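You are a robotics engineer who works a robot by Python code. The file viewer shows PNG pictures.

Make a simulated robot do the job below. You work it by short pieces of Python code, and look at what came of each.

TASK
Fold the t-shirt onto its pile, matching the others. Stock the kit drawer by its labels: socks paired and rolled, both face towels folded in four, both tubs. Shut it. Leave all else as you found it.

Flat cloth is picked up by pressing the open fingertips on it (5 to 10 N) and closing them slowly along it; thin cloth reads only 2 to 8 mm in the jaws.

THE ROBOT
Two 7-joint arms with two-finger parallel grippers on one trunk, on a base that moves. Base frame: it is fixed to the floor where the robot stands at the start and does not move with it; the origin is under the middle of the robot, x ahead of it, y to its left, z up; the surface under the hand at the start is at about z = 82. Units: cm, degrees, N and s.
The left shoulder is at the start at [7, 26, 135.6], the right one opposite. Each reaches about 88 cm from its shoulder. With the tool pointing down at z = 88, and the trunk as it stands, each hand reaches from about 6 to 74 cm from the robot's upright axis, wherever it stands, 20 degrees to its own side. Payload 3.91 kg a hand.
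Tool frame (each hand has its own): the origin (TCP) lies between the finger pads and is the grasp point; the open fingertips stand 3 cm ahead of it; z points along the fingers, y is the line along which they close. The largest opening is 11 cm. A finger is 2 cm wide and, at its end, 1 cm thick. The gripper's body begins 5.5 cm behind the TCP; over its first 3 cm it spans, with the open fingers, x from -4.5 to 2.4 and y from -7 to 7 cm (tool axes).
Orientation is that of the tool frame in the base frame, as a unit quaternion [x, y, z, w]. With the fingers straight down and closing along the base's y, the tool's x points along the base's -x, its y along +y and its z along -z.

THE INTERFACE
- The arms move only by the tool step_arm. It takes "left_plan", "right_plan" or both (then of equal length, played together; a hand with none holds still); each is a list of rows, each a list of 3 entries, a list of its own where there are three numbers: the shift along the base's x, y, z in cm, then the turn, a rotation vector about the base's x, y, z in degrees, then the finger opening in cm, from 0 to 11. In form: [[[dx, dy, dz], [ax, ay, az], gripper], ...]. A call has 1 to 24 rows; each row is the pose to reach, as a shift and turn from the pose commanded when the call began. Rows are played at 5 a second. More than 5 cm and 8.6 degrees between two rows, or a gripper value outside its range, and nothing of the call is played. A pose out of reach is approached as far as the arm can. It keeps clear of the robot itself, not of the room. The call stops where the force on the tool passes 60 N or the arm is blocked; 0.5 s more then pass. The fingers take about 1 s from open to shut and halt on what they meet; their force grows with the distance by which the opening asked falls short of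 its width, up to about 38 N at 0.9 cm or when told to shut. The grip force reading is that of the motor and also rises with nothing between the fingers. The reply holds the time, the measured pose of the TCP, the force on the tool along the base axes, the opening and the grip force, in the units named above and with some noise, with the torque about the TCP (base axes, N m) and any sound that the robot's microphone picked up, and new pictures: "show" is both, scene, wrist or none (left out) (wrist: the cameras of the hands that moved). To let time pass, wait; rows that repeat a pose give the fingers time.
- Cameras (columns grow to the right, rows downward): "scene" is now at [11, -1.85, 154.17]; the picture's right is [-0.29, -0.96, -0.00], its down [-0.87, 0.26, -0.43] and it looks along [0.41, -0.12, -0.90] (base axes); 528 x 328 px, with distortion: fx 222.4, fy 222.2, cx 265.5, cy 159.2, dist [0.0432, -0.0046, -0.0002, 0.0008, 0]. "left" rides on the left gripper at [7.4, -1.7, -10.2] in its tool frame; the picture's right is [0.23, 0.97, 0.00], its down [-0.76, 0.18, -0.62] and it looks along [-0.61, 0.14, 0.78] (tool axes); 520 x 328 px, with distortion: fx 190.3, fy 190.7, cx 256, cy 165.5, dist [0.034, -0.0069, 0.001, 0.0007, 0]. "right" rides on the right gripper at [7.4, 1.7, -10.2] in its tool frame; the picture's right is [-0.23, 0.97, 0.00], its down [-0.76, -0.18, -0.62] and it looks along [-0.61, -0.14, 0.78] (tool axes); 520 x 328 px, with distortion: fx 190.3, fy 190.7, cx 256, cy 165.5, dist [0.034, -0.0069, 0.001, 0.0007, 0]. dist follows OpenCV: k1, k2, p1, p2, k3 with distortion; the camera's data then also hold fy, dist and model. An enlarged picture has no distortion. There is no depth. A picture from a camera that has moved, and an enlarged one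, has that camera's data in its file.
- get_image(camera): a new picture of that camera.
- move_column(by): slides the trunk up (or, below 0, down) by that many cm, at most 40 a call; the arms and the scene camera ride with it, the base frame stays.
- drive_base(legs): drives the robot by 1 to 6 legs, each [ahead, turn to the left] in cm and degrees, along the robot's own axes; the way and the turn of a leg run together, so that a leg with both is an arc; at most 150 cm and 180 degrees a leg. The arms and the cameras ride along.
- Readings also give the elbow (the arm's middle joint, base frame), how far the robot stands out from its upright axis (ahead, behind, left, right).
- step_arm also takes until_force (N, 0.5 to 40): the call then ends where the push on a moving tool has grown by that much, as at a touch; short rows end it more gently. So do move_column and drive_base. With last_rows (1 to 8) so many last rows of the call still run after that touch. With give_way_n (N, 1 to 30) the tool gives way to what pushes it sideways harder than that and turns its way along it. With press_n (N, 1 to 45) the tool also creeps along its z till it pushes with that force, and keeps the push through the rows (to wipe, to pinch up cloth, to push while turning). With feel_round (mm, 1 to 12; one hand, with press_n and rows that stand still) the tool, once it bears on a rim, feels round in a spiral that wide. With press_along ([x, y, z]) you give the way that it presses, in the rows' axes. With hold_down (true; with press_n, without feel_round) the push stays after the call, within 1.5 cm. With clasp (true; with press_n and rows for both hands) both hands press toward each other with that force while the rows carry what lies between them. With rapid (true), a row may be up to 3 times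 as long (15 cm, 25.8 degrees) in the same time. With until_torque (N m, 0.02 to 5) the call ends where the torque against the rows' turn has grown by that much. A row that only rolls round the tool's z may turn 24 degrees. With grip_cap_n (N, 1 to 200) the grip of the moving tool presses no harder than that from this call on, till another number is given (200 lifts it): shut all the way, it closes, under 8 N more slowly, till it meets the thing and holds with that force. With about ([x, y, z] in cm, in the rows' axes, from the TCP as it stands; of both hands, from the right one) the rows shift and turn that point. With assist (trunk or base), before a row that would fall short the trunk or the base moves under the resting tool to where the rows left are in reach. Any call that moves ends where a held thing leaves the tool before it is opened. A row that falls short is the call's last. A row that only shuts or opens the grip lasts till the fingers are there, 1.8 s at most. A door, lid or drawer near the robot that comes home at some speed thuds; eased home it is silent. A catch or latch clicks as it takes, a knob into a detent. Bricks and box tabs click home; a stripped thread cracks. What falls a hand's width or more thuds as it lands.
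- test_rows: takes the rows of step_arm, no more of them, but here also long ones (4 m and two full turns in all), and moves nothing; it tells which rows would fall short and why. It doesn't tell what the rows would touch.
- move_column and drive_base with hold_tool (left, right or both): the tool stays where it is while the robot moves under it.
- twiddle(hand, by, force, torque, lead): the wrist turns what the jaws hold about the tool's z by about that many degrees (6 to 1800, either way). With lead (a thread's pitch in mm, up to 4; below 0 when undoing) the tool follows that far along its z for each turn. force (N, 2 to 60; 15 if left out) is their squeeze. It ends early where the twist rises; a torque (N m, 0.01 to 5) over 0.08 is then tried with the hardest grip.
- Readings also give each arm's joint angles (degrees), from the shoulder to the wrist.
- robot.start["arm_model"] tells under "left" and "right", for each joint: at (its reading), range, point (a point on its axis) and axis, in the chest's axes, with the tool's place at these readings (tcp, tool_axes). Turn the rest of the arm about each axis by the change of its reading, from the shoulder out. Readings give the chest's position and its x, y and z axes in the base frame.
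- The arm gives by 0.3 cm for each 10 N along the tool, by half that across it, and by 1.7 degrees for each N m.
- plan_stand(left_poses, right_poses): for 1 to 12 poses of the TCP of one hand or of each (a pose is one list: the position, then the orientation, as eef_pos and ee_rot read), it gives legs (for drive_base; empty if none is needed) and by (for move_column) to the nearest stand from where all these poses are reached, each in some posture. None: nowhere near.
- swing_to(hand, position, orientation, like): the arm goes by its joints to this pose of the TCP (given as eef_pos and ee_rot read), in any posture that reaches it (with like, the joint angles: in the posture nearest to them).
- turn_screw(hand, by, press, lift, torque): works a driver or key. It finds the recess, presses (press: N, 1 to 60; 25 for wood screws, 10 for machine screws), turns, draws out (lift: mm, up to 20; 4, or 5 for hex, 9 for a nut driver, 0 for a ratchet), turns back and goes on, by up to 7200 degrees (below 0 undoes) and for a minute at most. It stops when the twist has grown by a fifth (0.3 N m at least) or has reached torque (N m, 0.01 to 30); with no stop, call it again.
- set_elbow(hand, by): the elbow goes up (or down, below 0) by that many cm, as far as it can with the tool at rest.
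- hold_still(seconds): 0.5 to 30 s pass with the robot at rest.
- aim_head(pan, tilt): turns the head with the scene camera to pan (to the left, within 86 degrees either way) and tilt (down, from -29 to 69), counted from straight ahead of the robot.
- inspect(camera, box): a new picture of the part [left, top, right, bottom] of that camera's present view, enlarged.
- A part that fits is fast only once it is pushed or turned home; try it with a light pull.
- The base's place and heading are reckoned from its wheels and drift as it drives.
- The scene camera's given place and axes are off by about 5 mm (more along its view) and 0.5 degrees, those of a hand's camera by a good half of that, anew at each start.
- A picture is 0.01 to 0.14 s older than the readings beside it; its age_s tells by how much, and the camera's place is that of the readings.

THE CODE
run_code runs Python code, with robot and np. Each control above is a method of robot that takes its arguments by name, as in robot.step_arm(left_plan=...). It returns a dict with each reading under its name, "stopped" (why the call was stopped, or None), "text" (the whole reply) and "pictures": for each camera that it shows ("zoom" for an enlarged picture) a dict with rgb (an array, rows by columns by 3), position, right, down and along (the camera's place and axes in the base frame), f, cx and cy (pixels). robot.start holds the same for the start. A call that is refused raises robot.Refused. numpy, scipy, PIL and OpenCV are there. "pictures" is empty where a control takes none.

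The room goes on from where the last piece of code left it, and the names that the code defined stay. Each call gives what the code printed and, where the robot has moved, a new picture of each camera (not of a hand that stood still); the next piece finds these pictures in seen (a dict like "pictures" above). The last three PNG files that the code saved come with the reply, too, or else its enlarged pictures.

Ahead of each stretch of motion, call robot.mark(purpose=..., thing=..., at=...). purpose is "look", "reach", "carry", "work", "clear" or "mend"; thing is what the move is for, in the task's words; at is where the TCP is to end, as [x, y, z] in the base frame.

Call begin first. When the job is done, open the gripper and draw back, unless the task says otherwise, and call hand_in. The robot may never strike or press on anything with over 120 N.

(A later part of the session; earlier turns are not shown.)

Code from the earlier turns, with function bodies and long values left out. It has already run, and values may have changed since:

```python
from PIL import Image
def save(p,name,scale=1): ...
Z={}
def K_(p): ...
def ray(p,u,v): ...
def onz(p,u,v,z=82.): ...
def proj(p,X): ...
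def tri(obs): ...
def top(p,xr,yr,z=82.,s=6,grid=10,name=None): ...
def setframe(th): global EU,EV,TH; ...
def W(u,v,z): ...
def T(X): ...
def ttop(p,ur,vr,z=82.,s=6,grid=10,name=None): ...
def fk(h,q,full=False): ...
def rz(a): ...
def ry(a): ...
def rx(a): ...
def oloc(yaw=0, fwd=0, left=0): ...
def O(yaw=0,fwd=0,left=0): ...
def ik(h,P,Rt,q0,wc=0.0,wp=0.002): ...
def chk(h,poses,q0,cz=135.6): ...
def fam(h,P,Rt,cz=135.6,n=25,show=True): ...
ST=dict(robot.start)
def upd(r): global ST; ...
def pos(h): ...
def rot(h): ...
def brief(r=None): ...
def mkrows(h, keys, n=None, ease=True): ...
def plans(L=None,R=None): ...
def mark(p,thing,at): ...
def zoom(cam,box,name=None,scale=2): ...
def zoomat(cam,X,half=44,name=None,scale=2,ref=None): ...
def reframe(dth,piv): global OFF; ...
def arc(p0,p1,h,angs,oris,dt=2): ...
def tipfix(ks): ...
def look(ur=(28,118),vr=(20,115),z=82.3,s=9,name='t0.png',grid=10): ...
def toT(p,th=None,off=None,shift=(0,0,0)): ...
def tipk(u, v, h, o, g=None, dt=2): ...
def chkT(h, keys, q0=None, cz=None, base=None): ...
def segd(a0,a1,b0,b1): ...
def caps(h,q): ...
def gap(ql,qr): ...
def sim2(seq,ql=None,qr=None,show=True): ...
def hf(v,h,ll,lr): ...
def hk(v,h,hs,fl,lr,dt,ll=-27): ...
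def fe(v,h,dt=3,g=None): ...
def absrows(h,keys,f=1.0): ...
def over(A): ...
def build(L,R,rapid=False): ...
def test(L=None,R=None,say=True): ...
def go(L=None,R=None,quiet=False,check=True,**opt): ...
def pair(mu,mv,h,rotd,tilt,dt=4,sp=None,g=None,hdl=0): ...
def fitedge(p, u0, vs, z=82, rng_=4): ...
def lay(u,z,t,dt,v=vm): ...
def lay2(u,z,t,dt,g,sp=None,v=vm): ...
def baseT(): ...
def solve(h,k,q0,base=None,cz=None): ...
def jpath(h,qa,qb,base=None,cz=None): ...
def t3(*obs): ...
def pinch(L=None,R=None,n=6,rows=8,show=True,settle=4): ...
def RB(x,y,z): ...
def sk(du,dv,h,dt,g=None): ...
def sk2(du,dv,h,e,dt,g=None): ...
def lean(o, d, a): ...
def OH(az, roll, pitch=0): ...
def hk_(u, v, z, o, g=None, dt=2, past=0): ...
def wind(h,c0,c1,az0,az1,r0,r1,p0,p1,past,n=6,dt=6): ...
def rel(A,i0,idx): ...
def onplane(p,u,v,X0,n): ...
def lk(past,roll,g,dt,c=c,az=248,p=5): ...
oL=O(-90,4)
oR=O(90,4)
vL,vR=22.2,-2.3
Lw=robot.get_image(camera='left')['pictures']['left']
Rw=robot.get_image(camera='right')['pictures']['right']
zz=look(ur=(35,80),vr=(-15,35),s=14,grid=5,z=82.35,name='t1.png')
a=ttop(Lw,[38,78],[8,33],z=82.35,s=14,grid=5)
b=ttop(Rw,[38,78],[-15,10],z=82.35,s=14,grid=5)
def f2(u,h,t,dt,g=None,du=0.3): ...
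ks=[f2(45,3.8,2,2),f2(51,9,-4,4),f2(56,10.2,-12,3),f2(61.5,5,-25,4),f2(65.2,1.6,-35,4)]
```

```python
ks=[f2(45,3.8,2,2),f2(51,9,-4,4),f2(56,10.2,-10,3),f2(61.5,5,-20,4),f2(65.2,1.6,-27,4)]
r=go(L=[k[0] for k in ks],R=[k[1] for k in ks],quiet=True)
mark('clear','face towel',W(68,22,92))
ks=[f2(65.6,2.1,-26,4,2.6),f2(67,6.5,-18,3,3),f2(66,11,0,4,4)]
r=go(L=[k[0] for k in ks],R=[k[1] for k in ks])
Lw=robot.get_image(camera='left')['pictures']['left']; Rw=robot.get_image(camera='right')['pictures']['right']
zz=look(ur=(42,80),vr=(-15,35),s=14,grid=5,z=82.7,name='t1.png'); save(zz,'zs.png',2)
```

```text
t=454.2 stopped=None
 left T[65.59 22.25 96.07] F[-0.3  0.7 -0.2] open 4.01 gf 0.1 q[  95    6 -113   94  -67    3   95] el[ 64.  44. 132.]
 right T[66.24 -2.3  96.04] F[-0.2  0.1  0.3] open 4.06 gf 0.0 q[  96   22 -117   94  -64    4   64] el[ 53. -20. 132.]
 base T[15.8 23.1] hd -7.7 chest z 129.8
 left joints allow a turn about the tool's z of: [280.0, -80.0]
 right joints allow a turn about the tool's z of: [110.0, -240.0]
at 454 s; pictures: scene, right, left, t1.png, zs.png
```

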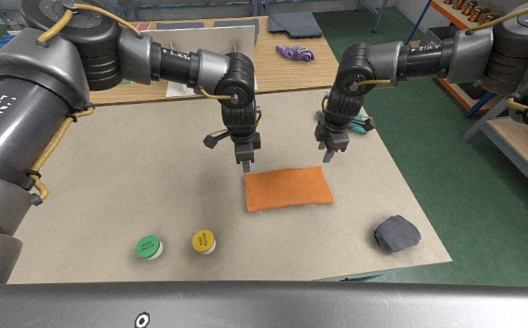

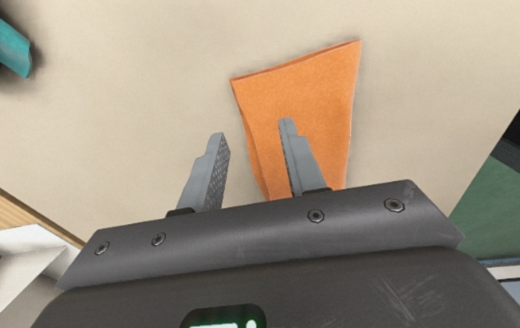

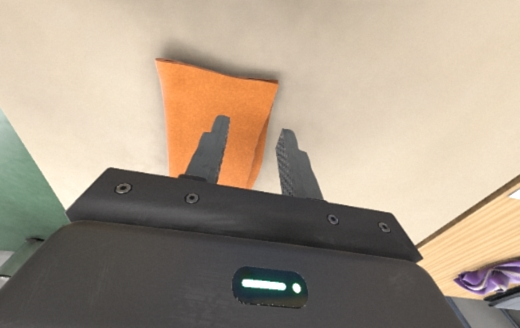

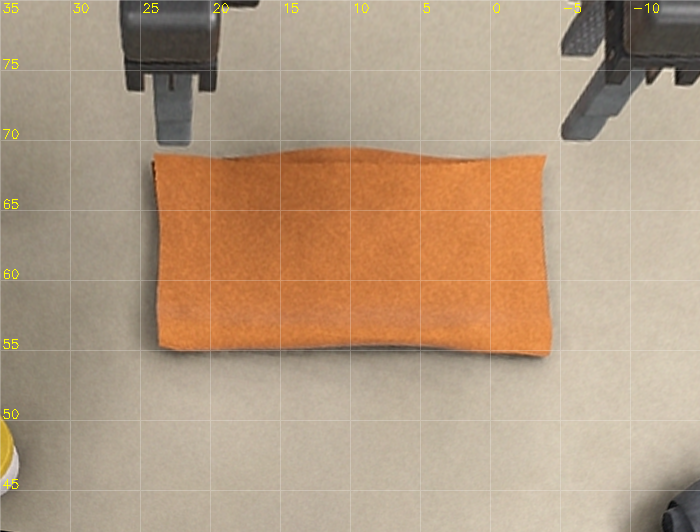

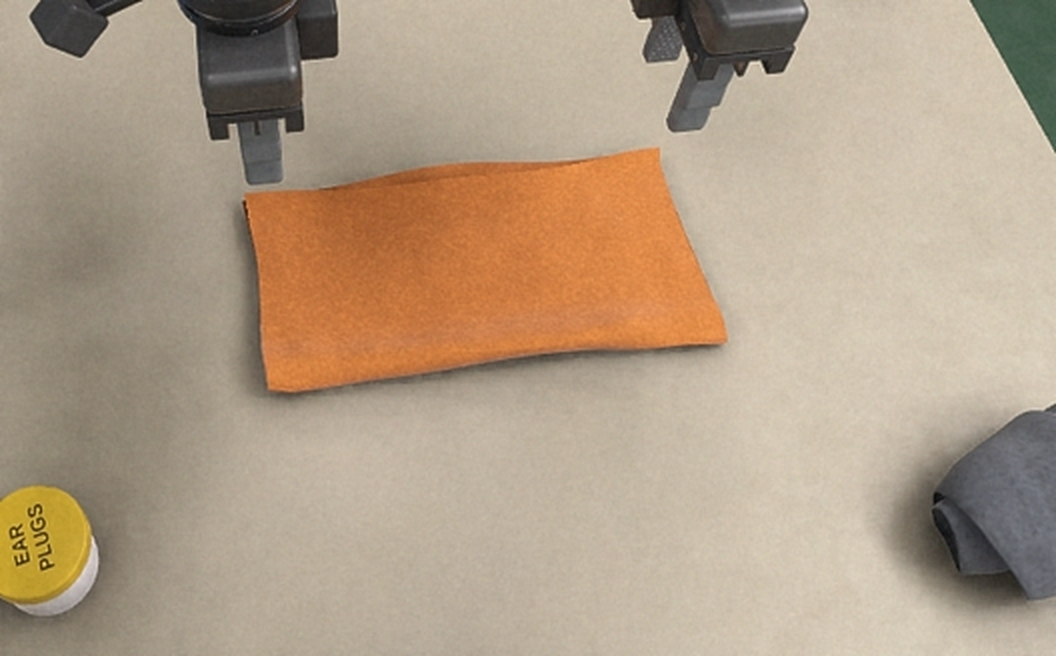

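```python
ttop(Rw,[48,76],[-12,10],z=82.6,s=20,grid=5,name='t0.png')
e=[T(onz(Rw,*uv,82.6)) for uv in [(231,79),(361,41)]]; print(e, [T(onz(Lw,*uv,82.6)) for uv in [(156,59),(278,81)]])
ve=-3.9; uc=62.6
mark('reach','face towel',W(uc,ve+1.3,85.5))
o2=O(180,0,7)
go(R=[tipk(64,-2.8,6,O(140,0,3),4.2,dt=6),tipk(uc,ve+1.3,2.5,o2,4.2,dt=5),tipk(uc,ve+1.3,1.1,o2,4.2,dt=2)],L=[tipk(66,40,15,O(-90),5,dt=8)],quiet=True)
r=pinch(R=1.4*EV,n=8,rows=9,settle=5)
```

```text
[array([68.58, -4.36, 82.6 ]), array([54.43, -4.82, 82.6 ])] [array([54.15, 23.21, 82.6 ]), array([67.78, 24.14, 82.6 ])]
t=461.2 stopped=None
 left T[65.97 39.99 99.97] F[-0.2  0.6 -0.2] open 4.91 gf 0.0 q[ 102   32 -116  113  -68    2   87] el[ 61.  61. 135.]
 right T[62.67 -1.56 85.49] F[-0.4 -1.5  8.3] open 0.70 gf 37.8 q[  86   24 -124   94  -48   -2  -28] el[ 52. -21. 126.]
 base T[15.8 23.1] hd -7.7 chest z 129.8
 left_mean force: [-0.17, 0.69, -0.24]
 right_mean force: [-0.52, -1.46, 8.5]
 right joints allow a turn about the tool's z of: [210.0, -150.0]
at 461 s; pictures: scene, right, left, t0.png, zr.png
```

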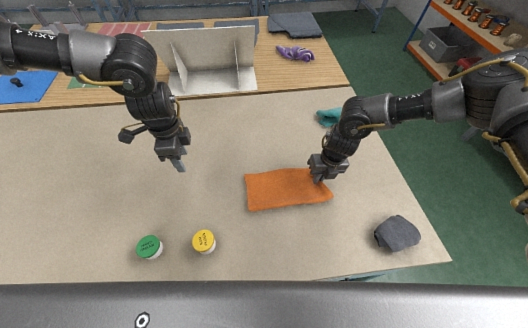

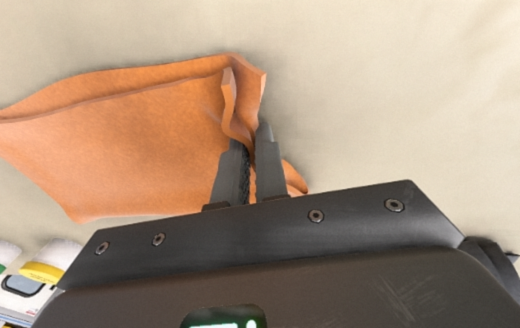

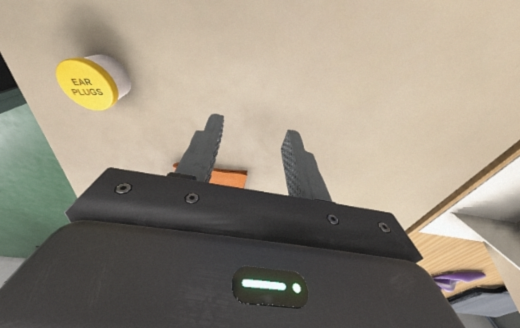

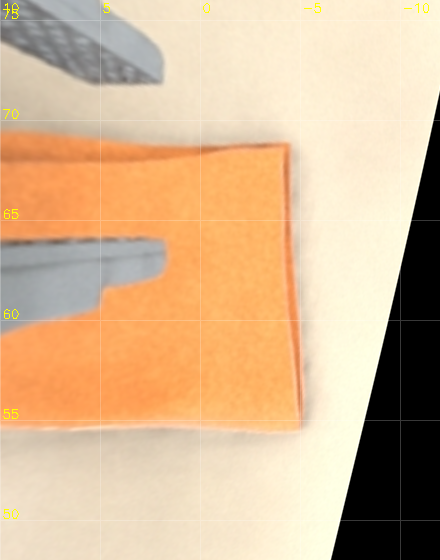

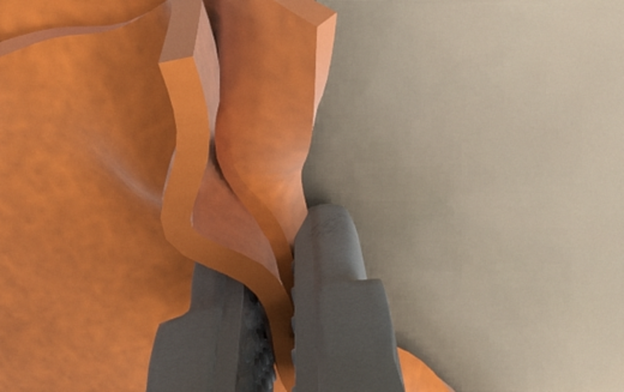

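```python
mark('work','face towel',W(uc,21,86.5))
def f4(v,h,t,dt,g=None,u=None): return tipk(u or uc-0.15,v,h,O(180,0,t),g,dt)
ks=[f4(0.5,3,5,2),f4(6,8.5,0,4),f4(11,9.8,-8,3),f4(16.3,5,-19,4),f4(19.7,1.9,-28,4)]
test(R=ks+[f4(20.1,2.5,-28,4,3),f4(20.5,7,-20,3,3.5)])
r=go(R=ks)
```

```text
TEST(24 rows): right hand would fall short: row 15, 16, 17, 18, 19, 20, 21, 22, 23, 24 (row 15: joint 2, 5 at its end (1 is at the shoulder); short by 1.1 cm and 2.0 degrees; the last pose is in reach with the trunk moved by -15.0 cm; with assist the robot looks for a place from which the rows are in reach)
Traceback (most recent call last):
  File "code98", line 6, in <module>
    r=go(R=ks)
  File "code38", line 30, in go
    if 'every row is in reach' not in t: raise RuntimeError(t)
                                         ^^^^^^^^^^^^^^^^^^^^^
RuntimeError: right hand would fall short: row 15, 16, 17 (row 15: joint 2, 5 at its end (1 is at the shoulder); short by 0.8 cm and 2.0 degrees; no clear posture reaches the last pose from here; it does with the tool turned by [14.0, -5.0, 0.0] degrees about the base axes; with assist the robot looks for a place from which the rows are in reach)
at 461 s; pictures: scene
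```

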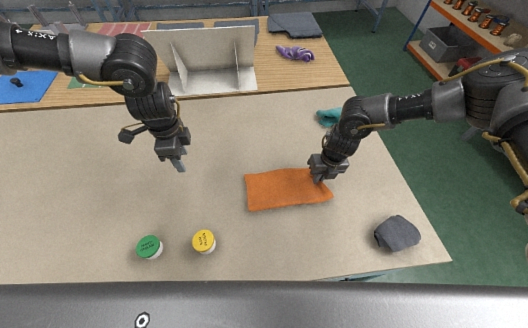

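```python
r=upd(robot.move_column(by=-14,hold_tool='both'))
ks=[f4(0.5,3,5,2),f4(6,8.5,0,4),f4(11,9.8,-6,3),f4(16.3,5,-15,4),f4(19.7,1.9,-22,4)]
kr=[f4(20.1,2.4,-22,4,3),f4(20.5,7,-14,3,3.5),f4(8,13,5,5,4,u=66)]
test(R=ks+kr)
r=go(R=ks,quiet=True)
mark('clear','face towel',W(66,8,98))
r=go(R=kr)
zz=look(ur=(42,80),vr=(-5,35),s=14,grid=5,z=83,name='t1.png'); save(zz,'zs.png',2)
```

```text
TEST(29 rows): right hand would fall short: row 14, 15, 16, 17 (row 14: joint 2, 5 at its end (1 is at the shoulder); short by 0.4 cm and 1.0 degrees; another posture of the arm reaches the last pose; with assist the robot looks for a place from which the rows are in reach)
Traceback (most recent call last):
  File "code99", line 6, in <module>
    r=go(R=ks,quiet=True)
  File "code38", line 30, in go
    if 'every row is in reach' not in t: raise RuntimeError(t)
                                         ^^^^^^^^^^^^^^^^^^^^^
RuntimeError: right hand would fall short: row 17 (row 17: joint 2, 5 at its end (1 is at the shoulder); short by 0.5 cm and 1.0 degrees; no clear posture reaches the last pose from here; it does with the tool turned by [14.0, -5.0, 0.0] degrees about the base axes; with assist the robot looks for a place from which the rows are in reach)
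at 464 s; pictures: scene
```

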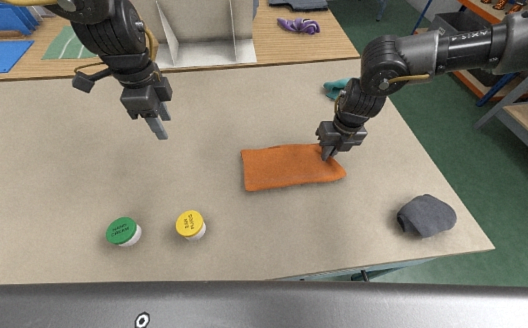

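```python
r=upd(robot.drive_base(legs=[[0,14]],hold_tool='both')); brief()
ks=[f4(0.5,3,5,2),f4(6,8.5,0,4),f4(11,9.8,-7,3),f4(16.3,5,-17,4),f4(19.7,1.9,-25,4)]
kr=[f4(20.1,2.4,-25,4,3),f4(20.5,7,-16,3,3.5),f4(8,13,5,5,4,u=66)]
test(R=ks+kr)
r=go(R=ks,quiet=True)
mark('clear','face towel',W(66,8,98))
r=go(R=kr)
zz=look(ur=(42,80),vr=(-5,35),s=14,grid=5,z=83,name='t1.png'); save(zz,'zs.png',2)
```

```text
t=466.9 stopped=None
 left T[66.   39.98 99.98] F[-0.5  0.4 -0.3] open 4.91 gf 0.1 q[ 116   13 -109   98  -74   22   77] el[ 53.  60. 131.]
 right T[62.64 -1.46 85.49] F[1.4 2.5 7.7] open 0.67 gf 37.6 q[ 106   48 -123  121  -59    0  -13] el[ 55. -25. 122.]
 base T[15.7 23.2] hd 6.4 chest z 115.7
TEST(29 rows): every row is in reach
t=473.7 stopped=None
 left T[66.05 39.9  99.96] F[-0.5  0.2  0. ] open 4.91 gf 0.0 q[ 116   13 -109   98  -74   22   77] el[ 53.  60. 131.]
 right T[65.98  7.7  97.98] F[-0.6  0.2  0.4] open 3.98 gf 0.1 q[ 120   32 -118  115  -64   18   -2] el[ 57. -16. 131.]
 base T[15.7 23.2] hd 6.4 chest z 115.8
 right joints allow a turn about the tool's z of: [170.0, -170.0]
at 474 s; pictures: scene, right, t1.png, zs.png
```

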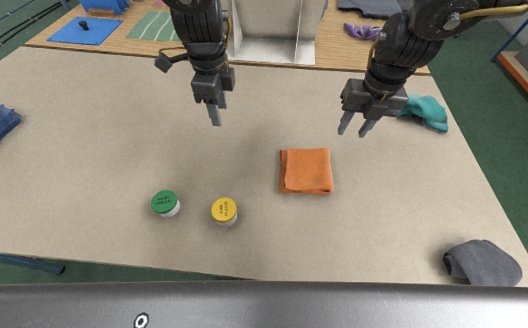

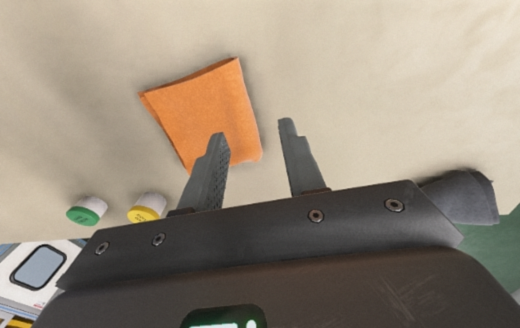

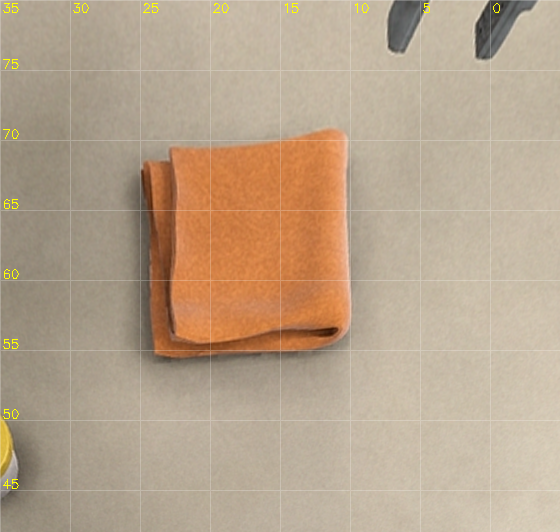

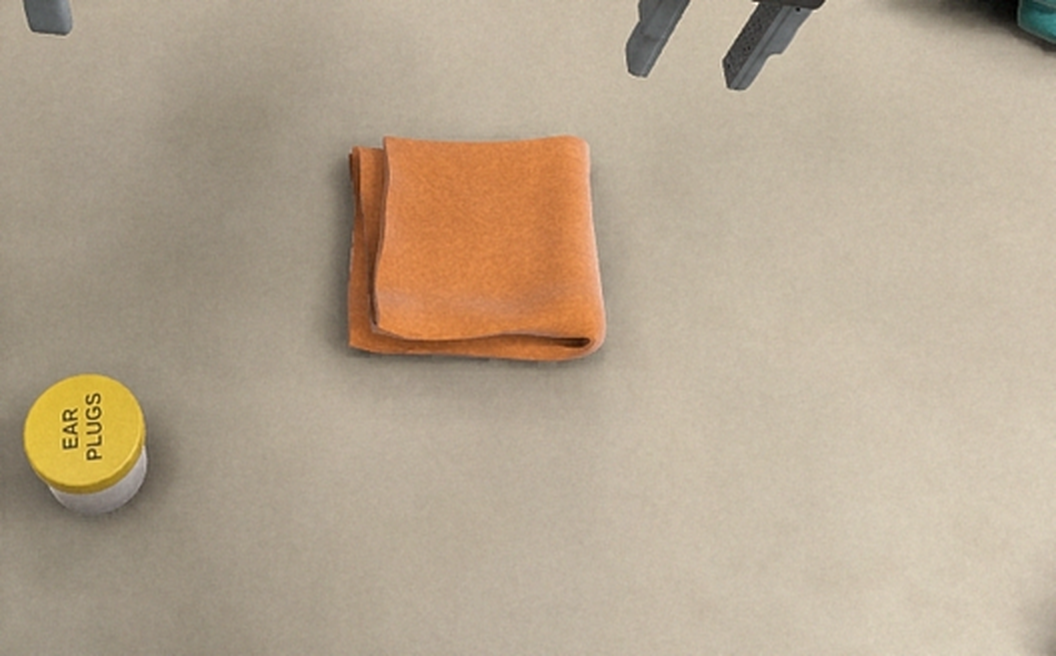

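```python
mark('reach','face towel',W(83,-22,87))
r=go(R=[tipk(76,-10,14,O(170,12,0),5,dt=4),tipk(84,-17,12,O(170,22,-5),5,dt=5)])
Rw=robot.get_image(camera='right')['pictures']['right']
zr=zoomat('right',W(90,-18,84),120,'zr.png',2)
save(Z['towel'],'z0.png',2)
ttop(Rw,[72,108],[-35,0],z=83,s=22,grid=5,name='t0.png')
```

```text
t=476.6 stopped=None
 left T[66.08 39.92 99.95] F[-0.4  0.4 -0.2] open 4.91 gf 0.0 q[ 116   13 -109   98  -74   22   77] el[ 53.  60. 131.]
 right T[ 82.89 -16.77  96.73] F[-0.2  0.4 -0.1] open 5.08 gf 0.0 q[ 116   50 -124   87  -64   -1  -38] el[ 53. -26. 126.]
 base T[15.7 23.2] hd 6.4 chest z 115.7
 right joints allow a turn about the tool's z of: [220.0, -140.0]
at 477 s; pictures: scene, right, zr.png, z0.png, t0.png
```

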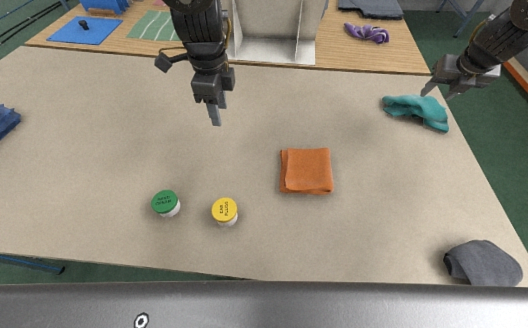

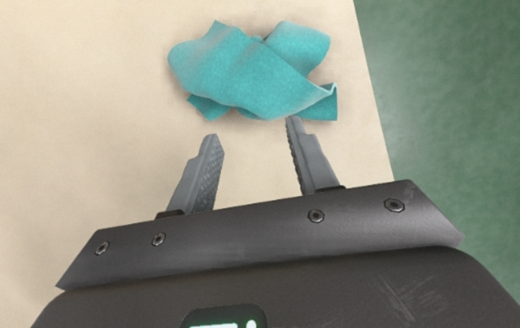

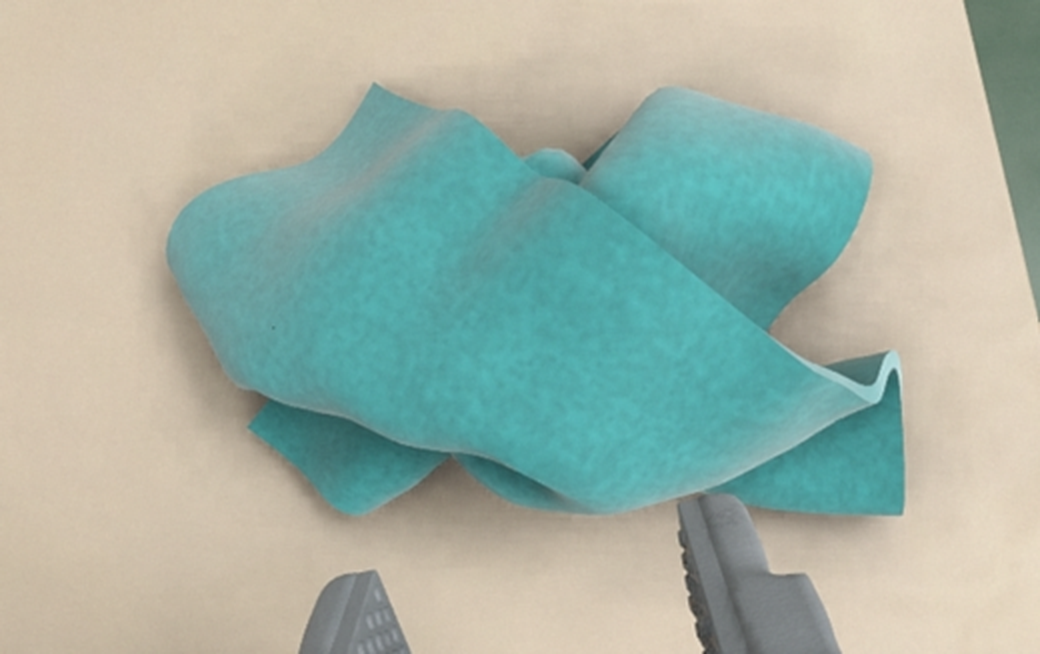

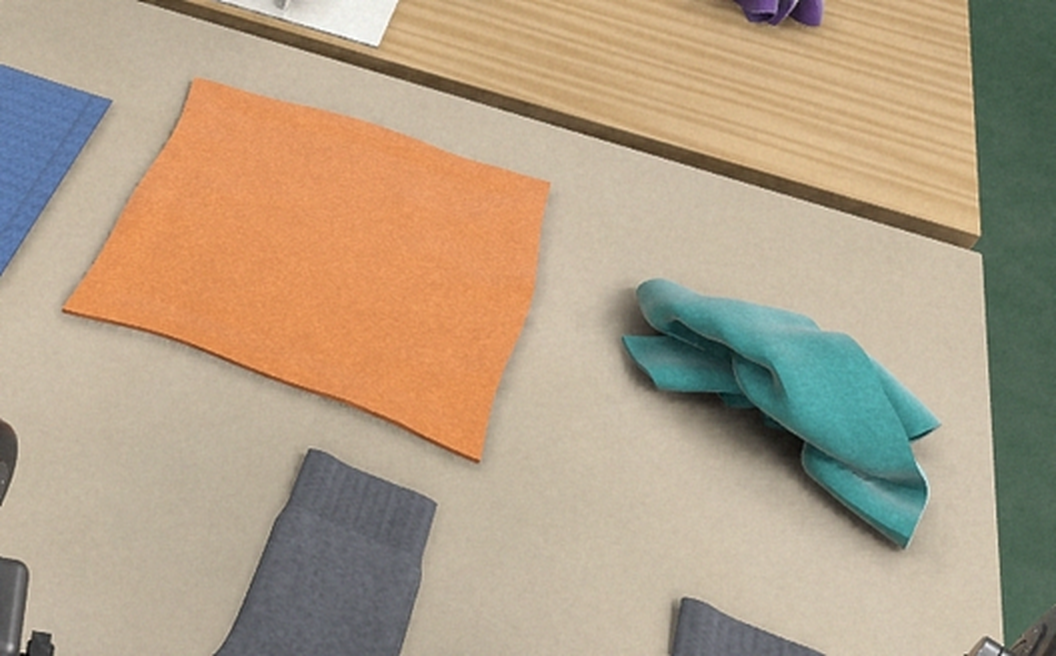

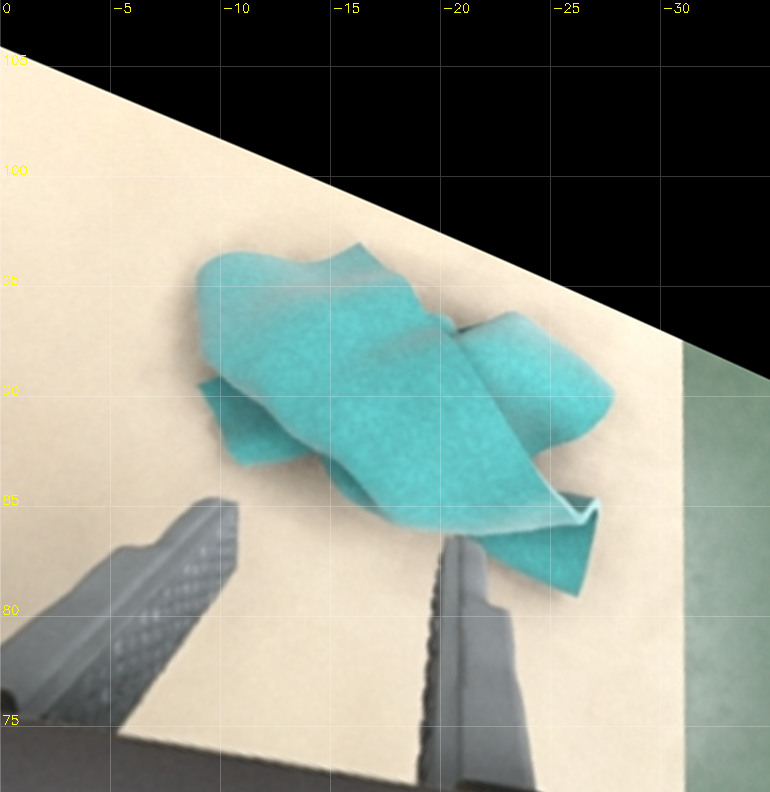

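```python
import inspect as _i
for c in ['scene','right']:
    r=robot.get_image(camera=c)
    save(r['pictures'][c]['rgb'], c+'_now.png') if False else None
    globals()['p_'+c]=r['pictures'][c]
from PIL import Image
Image.fromarray(p_scene['rgb']).resize((1056,656),Image.LANCZOS).save('s.png')
Image.fromarray(p_right['rgb']).resize((1040,656),Image.LANCZOS).save('r.png')
```

```text
at 477 s; pictures: s.png, r.png
```

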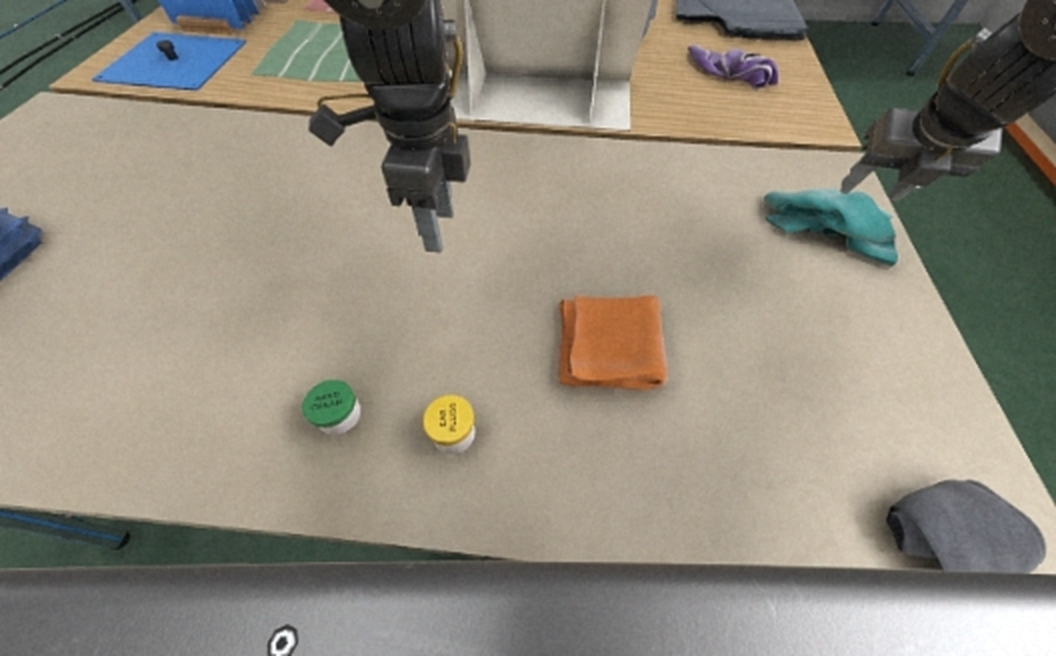

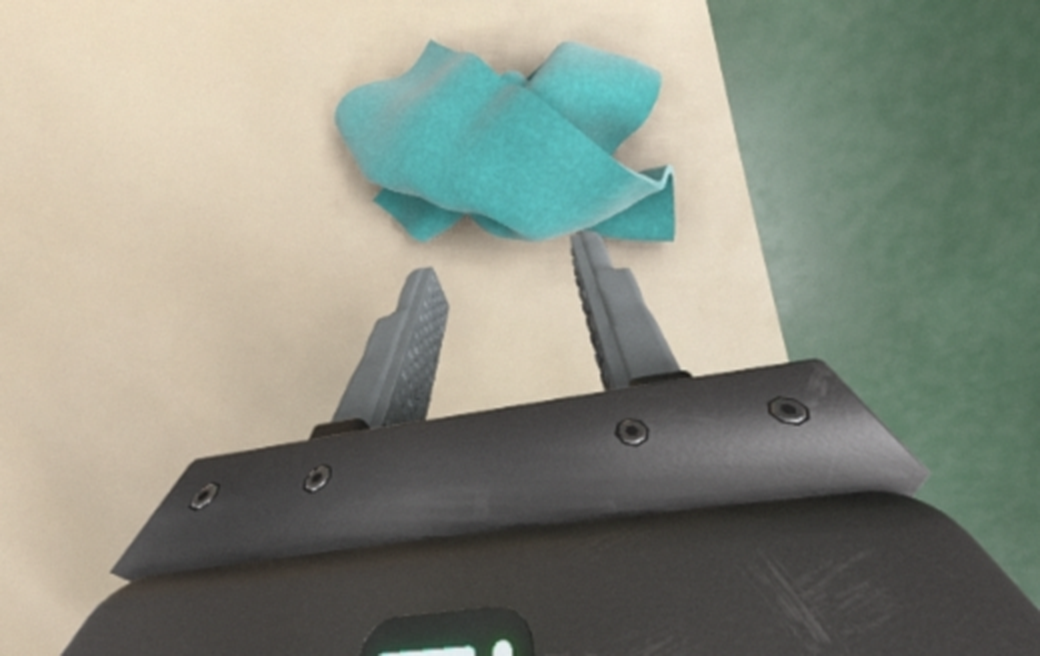

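```python
zr=zoom('right',[150,5,360,137],'zr.png',2)
zs=zoom('scene',[372,85,460,140],'zs.png',2)
ttop(zr,(76,102),(-32,-4),z=83,s=30,grid=5,name='tt.png')
print(zr['rgb'].shape,zs['rgb'].shape)
print(T(p_right['position']),T(p_scene['position']))
```

```text
(327, 520, 3) (328, 528, 3)
[ 85.3  -18.75 108.97] [ 27.9   24.64 135.45]
at 477 s; pictures: zr.png, zs.png, tt.png
```

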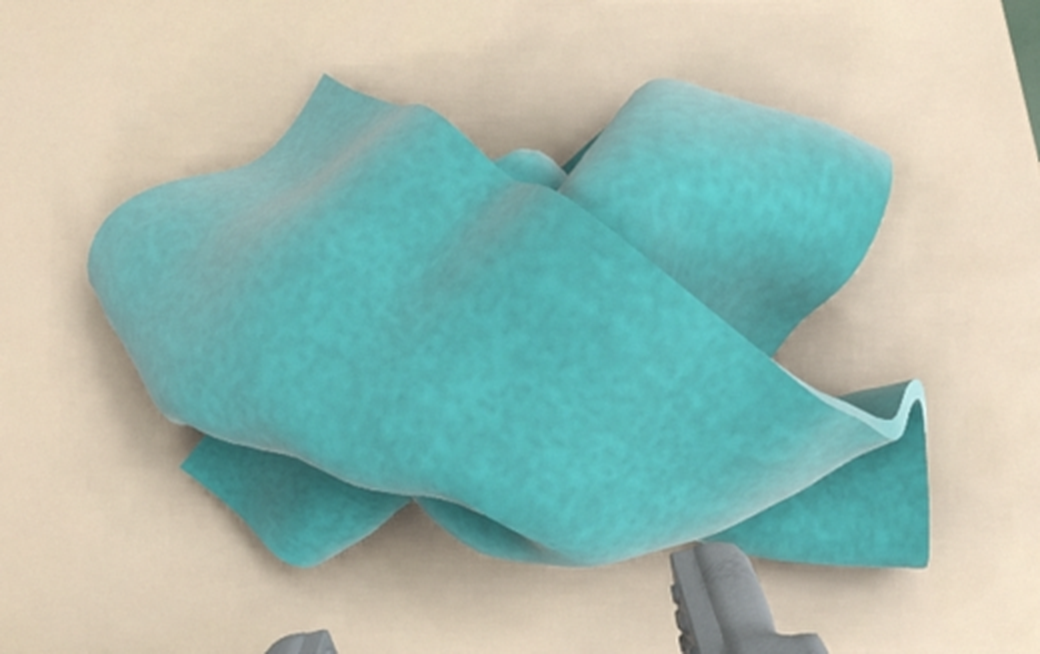

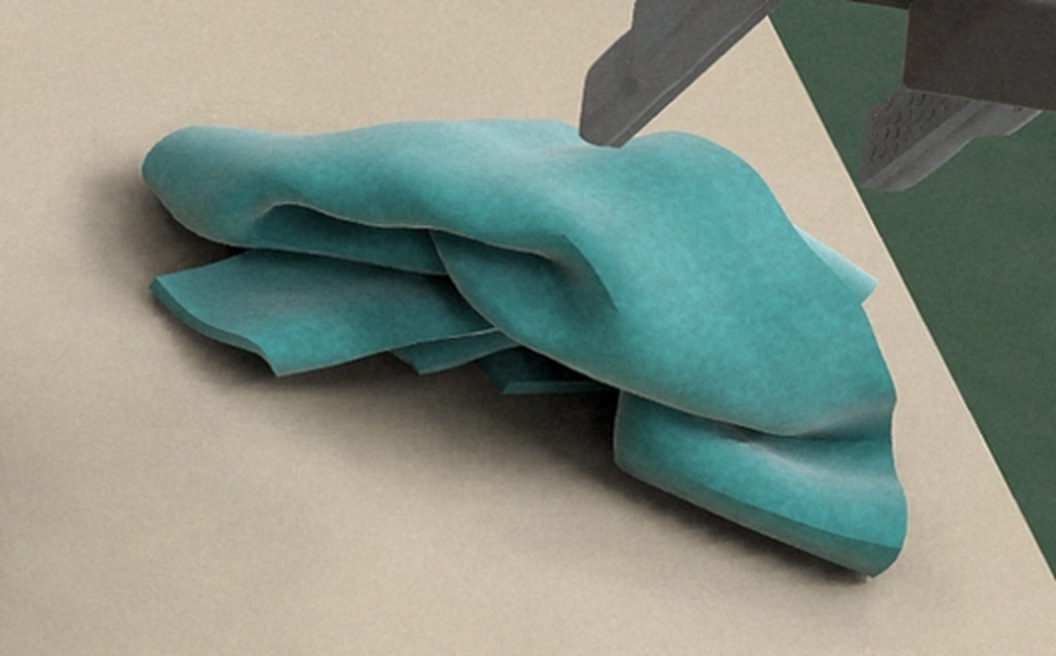

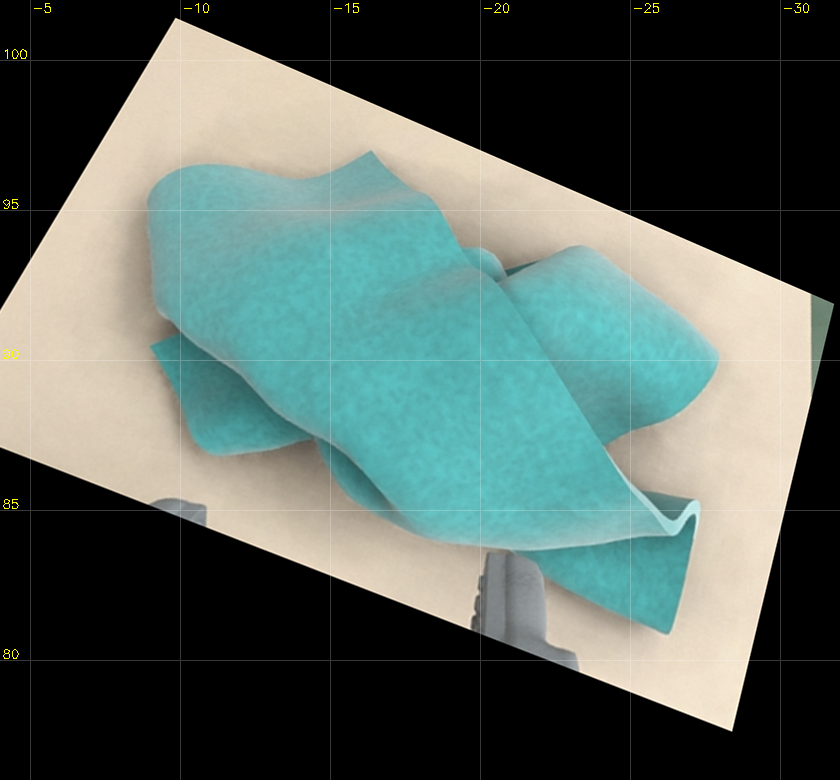

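```python
B_=t3((zr,927/2,567/2),(zs,872/2,577/2))
C_=t3((zr,183/2,466/2),(zs,152/2,287/2))
t3((zr,300/2,567/2),(zs,278/2,375/2))
t3((zr,888/2,436/2),(zs,863/2,305/2))
t3((zr,888/2,436/2),(zs,895/2,402/2))
t3((zr,890/2,160/2),(zs,877/2,285/2))
for z in [82.3,83,84,85,86]:
    print(z,np.round(T(onz(zr,325/2,73/2,z)),2))
print({k:ST[k] for k in ST if k not in('pictures','text')})
for h in ['left','right']:
    print([ (j['range']) for j in robot.start['arm_model'][h]['joints']] if 'joints' in robot.start['arm_model'][h] else robot.start['arm_model'][h])
```

```text
[ 80.92 -26.13  82.14] [0.45 0.45]
[90.55 -8.81 82.02] [0.11 0.11]
[ 86.71 -11.07  82.7 ] [0.34 0.34]
[ 84.88 -24.13  87.77] [0.81 0.81]
[ 84.42 -25.56  85.14] [0.08 0.08]
[ 89.92 -27.38  84.38] [0.09 0.09]
82.3 [ 97.29 -16.33  82.3 ]
83 [ 96.98 -16.39  83.  ]
84 [ 96.53 -16.48  84.  ]
85 [ 96.08 -16.58  85.  ]
86 [ 95.63 -16.67  86.  ]
{'stopped': None, 'time': 476.6, 'left_eef_pos': [72.82, 18.23, 99.95], 'left_ee_rot': [0.81, 0.587, 0.005, 0.0], 'left_force': [-0.4, 0.4, -0.2], 'left_torque': [-0.05, -0.05, -0.03], 'left_opening': 4.91, 'left_gripper_force': 0.0, 'left_joint angles': [115.6, 13.4, -109.3, 98.3, -73.9, 22.3, 77.2], 'left_elbow': [66.4, 41.1, 131.0], 'right_eef_pos': [71.32, -40.89, 96.73], 'right_ee_rot': [0.953, -0.233, 0.187, 0.056], 'right_force': [-0.2, 0.4, -0.1], 'right_torque': [-0.09, 0.02, -0.06], 'right_opening': 5.08, 'right_gripper_force': 0.0, 'right_joint angles': [115.8, 49.5, -124.3, 86.8, -63.5, -1.2, -37.9], 'right_elbow': [39.9, -40.4, 125.7], "right joints allow a turn about the tool's z of": [220.0, -140.0], 'trunk travel left (down, up)': [-66.7, 27.3], 'robot x, y, heading': [19.74, 17.86, -11.6], 'stands out': [67.0, 28.0, 39.0, 61.0], 'chest position': [19.62, 17.99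, 115.73], 'chest axes': [[0.9796, -0.2009, -0.0003], [0.2009, 0.9796, 0.0004], [0.0002, -0.0004, 1.0]], 'head pan, tilt': [-0.1, 54.9]}
{'at': [14.44, -6.32, -26.72, 99.38, 2.34, -115.1, 25.3], 'range': [[-66.0, 170.0], [-23.0, 147.0], [-147.0, 147.0], [2.0, 144.0], [-84.0, 84.0], [-115.0, 115.0], [-172.0, 172.0]], 'point': [[6.98, 18.8, 0.0], [6.98, 26.04, 0.0], [9.8, 24.79, -10.92], [19.01, 20.48, -35.58], [38.78, 10.1, -28.54], [45.13, 7.11, -25.25], [45.13, 7.11, -30.75]], 'axis': [[0.0, -1.0, 0.0002], [0.9684, 0.0, 0.2495], [-0.248, 0.1102, 0.9625], [-0.46, -0.8878, -0.0169], [-0.3836, 0.1815, 0.9055], [-0.4268, -0.9043, 0.0005], [0.0001, 0.0005, 1.0]], 'slides': [False, False, False, False, False, False, False], 'tcp': [45.13, 7.1, -44.25], 'tool_axes': [[-1.0, -0.0005, 0.0001], [-0.0005, 1.0, -0.0005], [-0.0001, -0.0005, -1.0]]}
{'at': [54.98, 52.49, -75.26, 109.63, -83.69, -24.06, 143.14], 'range': [[-66.0, 170.0], [-23.0, 147.0], [-147.0, 147.0], [2.0, 144.0], [-84.0, 84.0], [-115.0, 115.0], [-172.0, 172.0]], 'point': [[6.98, -18.76, 0.01], [6.98, -25.99, 0.01], [12.64, -35.0, -3.95], [28.25, -54.18, -13.92], [43.55, -36.83, -17.53], [41.03, -34.94, -24.61], [41.03, -34.95, -30.11]], 'axis': [[0.0, -1.0, 0.0002], [-0.5737, -0.0001, -0.8191], [0.4987, -0.7933, -0.3492], [0.3895, -0.1548, 0.9079], [0.7298, -0.5495, -0.4068], [0.6012, 0.7991, -0.0007], [0.0003, -0.0011, -1.0]], 'slides': [False, False, False, False, False, False, False], 'tcp': [41.04, -34.96, -43.61], 'tool_axes': [[-1.0, 0.0017, -0.0003], [0.0017, 1.0, -0.0011], [0.0003, -0.0011, -1.0]]}
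at 477 s; pictures: none, as the robot has not moved
```

```python
ql0=np.array(ST['left_joint angles']); qr0=np.array(ST['right_joint angles'])
for base in [(21,5,-25),(21,5,-35),(21,5,-45),(20,4,-30),(17,2,-35)]:
  for cz in [116,108]:
    out=[]
    for (yl,ll) in [(-90,20),(-120,25),(-90,30)]:
        az=np.radians(-30); d=np.cos(az)*EU+np.sin(az)*EV
        k=tipk(95.8,-16.2,0.3,lean(O(yl),d,ll))
        q,e,ea=solve('left',k,ql0,base,cz); out.append('L%d/%d %s %.1f %.1f'%(yl,ll,np.round(q).astype(int),e,ea))
    for (yr,lr) in [(150,15),(150,25),(180,25),(0,25)]:
        az=np.radians(-15); d=np.cos(az)*EU+np.sin(az)*EV
        k=tipk(82,-25.3,0.0,lean(O(yr),d,lr))
        q,e,ea=solve('right',k,qr0,base,cz); out.append('R%d/%d %s %.1f %.1f'%(yr,lr,np.round(q).astype(int),e,ea))
    print(base,cz); print('   '+'\n   '.join(out))
```

```text
(21, 5, -25) 116
   L-90/20 [  91   -3 -123   34  -54   15   72] 0.0 0.0
   L-120/25 [  92    3 -121   47  -50    4   48] 0.0 0.0
   L-90/30 [  91    7 -114   55  -50   -8   76] 0.0 0.0
   R150/15 [  93   -6 -115   51  -62    6  -23] 0.0 0.0
   R150/25 [  92    0 -111   67  -58  -12  -17] 0.0 0.0
   R180/25 [  94   -1 -115   68  -56   -9  -45] 0.0 0.0
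   R0/25 [ 82   2 -89  63 -69 -26 120] 0.0 0.0
(21, 5, -25) 108
   L-90/20 [  99   -1 -122   39  -59   18   74] 0.0 0.0
   L-120/25 [ 101    4 -120   52  -55    8   50] 0.0 0.0
   L-90/30 [  99    8 -113   59  -55   -4   79] 0.0 0.0
   R150/15 [ 102   -6 -115   56  -65   13  -20] 0.0 0.0
   R150/25 [ 101    1 -111   71  -62   -5  -13] 0.0 0.0
   R180/25 [ 103    0 -114   72  -60   -3  -41] 0.0 0.0
   R0/25 [ 94   2 -96  68 -72 -14 129] 0.0 0.0
(21, 5, -35) 116
   L-90/20 [  93   19 -115   59  -57    0   79] 0.0 0.0
   L-120/25 [  95   21 -118   67  -52   -6   54] 0.0 0.0
   L-90/30 [  92   25 -113   72  -52  -16   83] 0.0 0.0
   R150/15 [  92  -23 -128   36  -53   20  -24] 0.7 2.3
   R150/25 [  89  -16 -110   47  -57   -5  -29] 0.0 0.0
   R180/25 [  91  -17 -115   48  -54   -1  -55] 0.0 0.0
   R0/25 [ 78 -14 -77  40 -67 -31  98] 0.0 0.0
(21, 5, -35) 108
   L-90/20 [ 102   19 -116   63  -62    5   81] 0.0 0.0
   L-120/25 [ 103   22 -118   71  -58   -1   56] 0.0 0.0
   L-90/30 [ 101   25 -113   76  -58  -11   86] 0.0 0.0
   R150/15 [ 103  -23 -129   40  -54   29  -20] 0.4 1.6
   R150/25 [  99  -15 -110   52  -61    2  -24] 0.0 0.0
   R180/25 [ 101  -16 -114   53  -58    4  -51] 0.0 0.0
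   R0/25 [ 91 -14 -88  45 -72 -16 111] 0.0 0.0
(21, 5, -45) 116
   L-90/20 [  95   37 -115   75  -59   -7   85] 0.0 0.0
   L-120/25 [  96   38 -117   81  -54  -13   58] 0.0 0.0
   L-90/30 [  94   41 -113   86  -54  -21   87] 0.0 0.0
   R150/15 [ 70 -23 -54  34 -60 -47 -80] 3.2 11.2
   R150/25 [ 68 -23 -56  37 -54 -50 -82] 1.5 4.9
   R180/25 [  68  -23  -56   37  -54  -50 -112] 1.5 4.9
   R0/25 [ 67 -23 -55  37 -54 -51  67] 1.4 4.9
(21, 5, -45) 108
   L-90/20 [ 105   37 -117   78  -64   -1   87] 0.0 0.0
   L-120/25 [ 106   39 -118   84  -61   -8   60] 0.0 0.0
   L-90/30 [ 104   42 -114   89  -61  -16   91] 0.0 0.0
   R150/15 [ 95 -23 -99  41 -62   1 -39] 3.2 11.1
   R150/25 [ 87 -23 -82  39 -66 -21 -50] 1.5 5.3
   R180/25 [ 87 -23 -82  39 -66 -20 -80] 1.5 5.3
   R0/25 [ 87 -23 -80  39 -66 -23  98] 1.5 5.3
(20, 4, -30) 116
   L-90/20 [  92   10 -117   47  -56    6   73] 0.0 0.0
   L-120/25 [  94   13 -119   58  -50   -1   49] 0.0 0.0
   L-90/30 [  91   17 -113   64  -50  -11   78] 0.0 0.0
   R150/15 [  92  -21 -127   33  -57   21  -25] 0.0 0.1
   R150/25 [  90  -10 -110   53  -58   -7  -24] 0.0 0.0
   R180/25 [  92  -11 -115   54  -55   -4  -51] 0.0 0.0
   R0/25 [ 79  -8 -82  47 -68 -29 107] 0.0 0.0
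(20, 4, -30) 108
   L-90/20 [ 101   11 -118   51  -61   11   76] 0.0 0.0
   L-120/25 [ 102   14 -119   61  -56    3   51] 0.0 0.0
   L-90/30 [ 100   18 -113   68  -56   -7   81] 0.0 0.0
   R150/15 [ 101  -19 -124   39  -61   25  -24] 0.0 0.1
   R150/25 [ 100  -10 -110   58  -62   -1  -19] 0.0 0.0
   R180/25 [ 101  -10 -114   59  -59    2  -47] 0.0 0.0
   R0/25 [ 92  -8 -91  53 -72 -16 119] 0.0 0.0
(17, 2, -35) 116
   L-90/20 [  93   21 -116   52  -56    4   72] 0.0 0.0
   L-120/25 [  94   24 -119   61  -50   -2   47] 0.0 0.0
   L-90/30 [  92   28 -113   67  -49  -12   76] 0.0 0.0
   R150/15 [  90  -23 -118   34  -53   11  -29] 2.6 8.6
   R150/25 [ 67 -23 -40  29 -43 -62 -98] 0.2 0.6
   R180/25 [  67  -23  -40   29  -44  -62 -127] 0.2 0.6
   R0/25 [ 66 -23 -38  31 -41 -64  49] 0.2 0.6
(17, 2, -35) 108
   L-90/20 [ 101   21 -118   56  -61    9   74] 0.0 0.0
   L-120/25 [ 103   25 -119   65  -56    2   49] 0.0 0.0
   L-90/30 [ 101   29 -113   71  -56   -8   79] 0.0 0.0
   R150/15 [ 100  -23 -123   39  -53   21  -22] 2.3 8.0
   R150/25 [ 76 -23 -38  29 -60 -62 -83] 0.4 1.4
   R180/25 [  76  -23  -38   29  -60  -62 -113] 0.4 1.4
   R0/25 [ 76 -23 -37  29 -60 -64  66] 0.4 1.4
at 477 s; pictures: none, as the robot has not moved
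```

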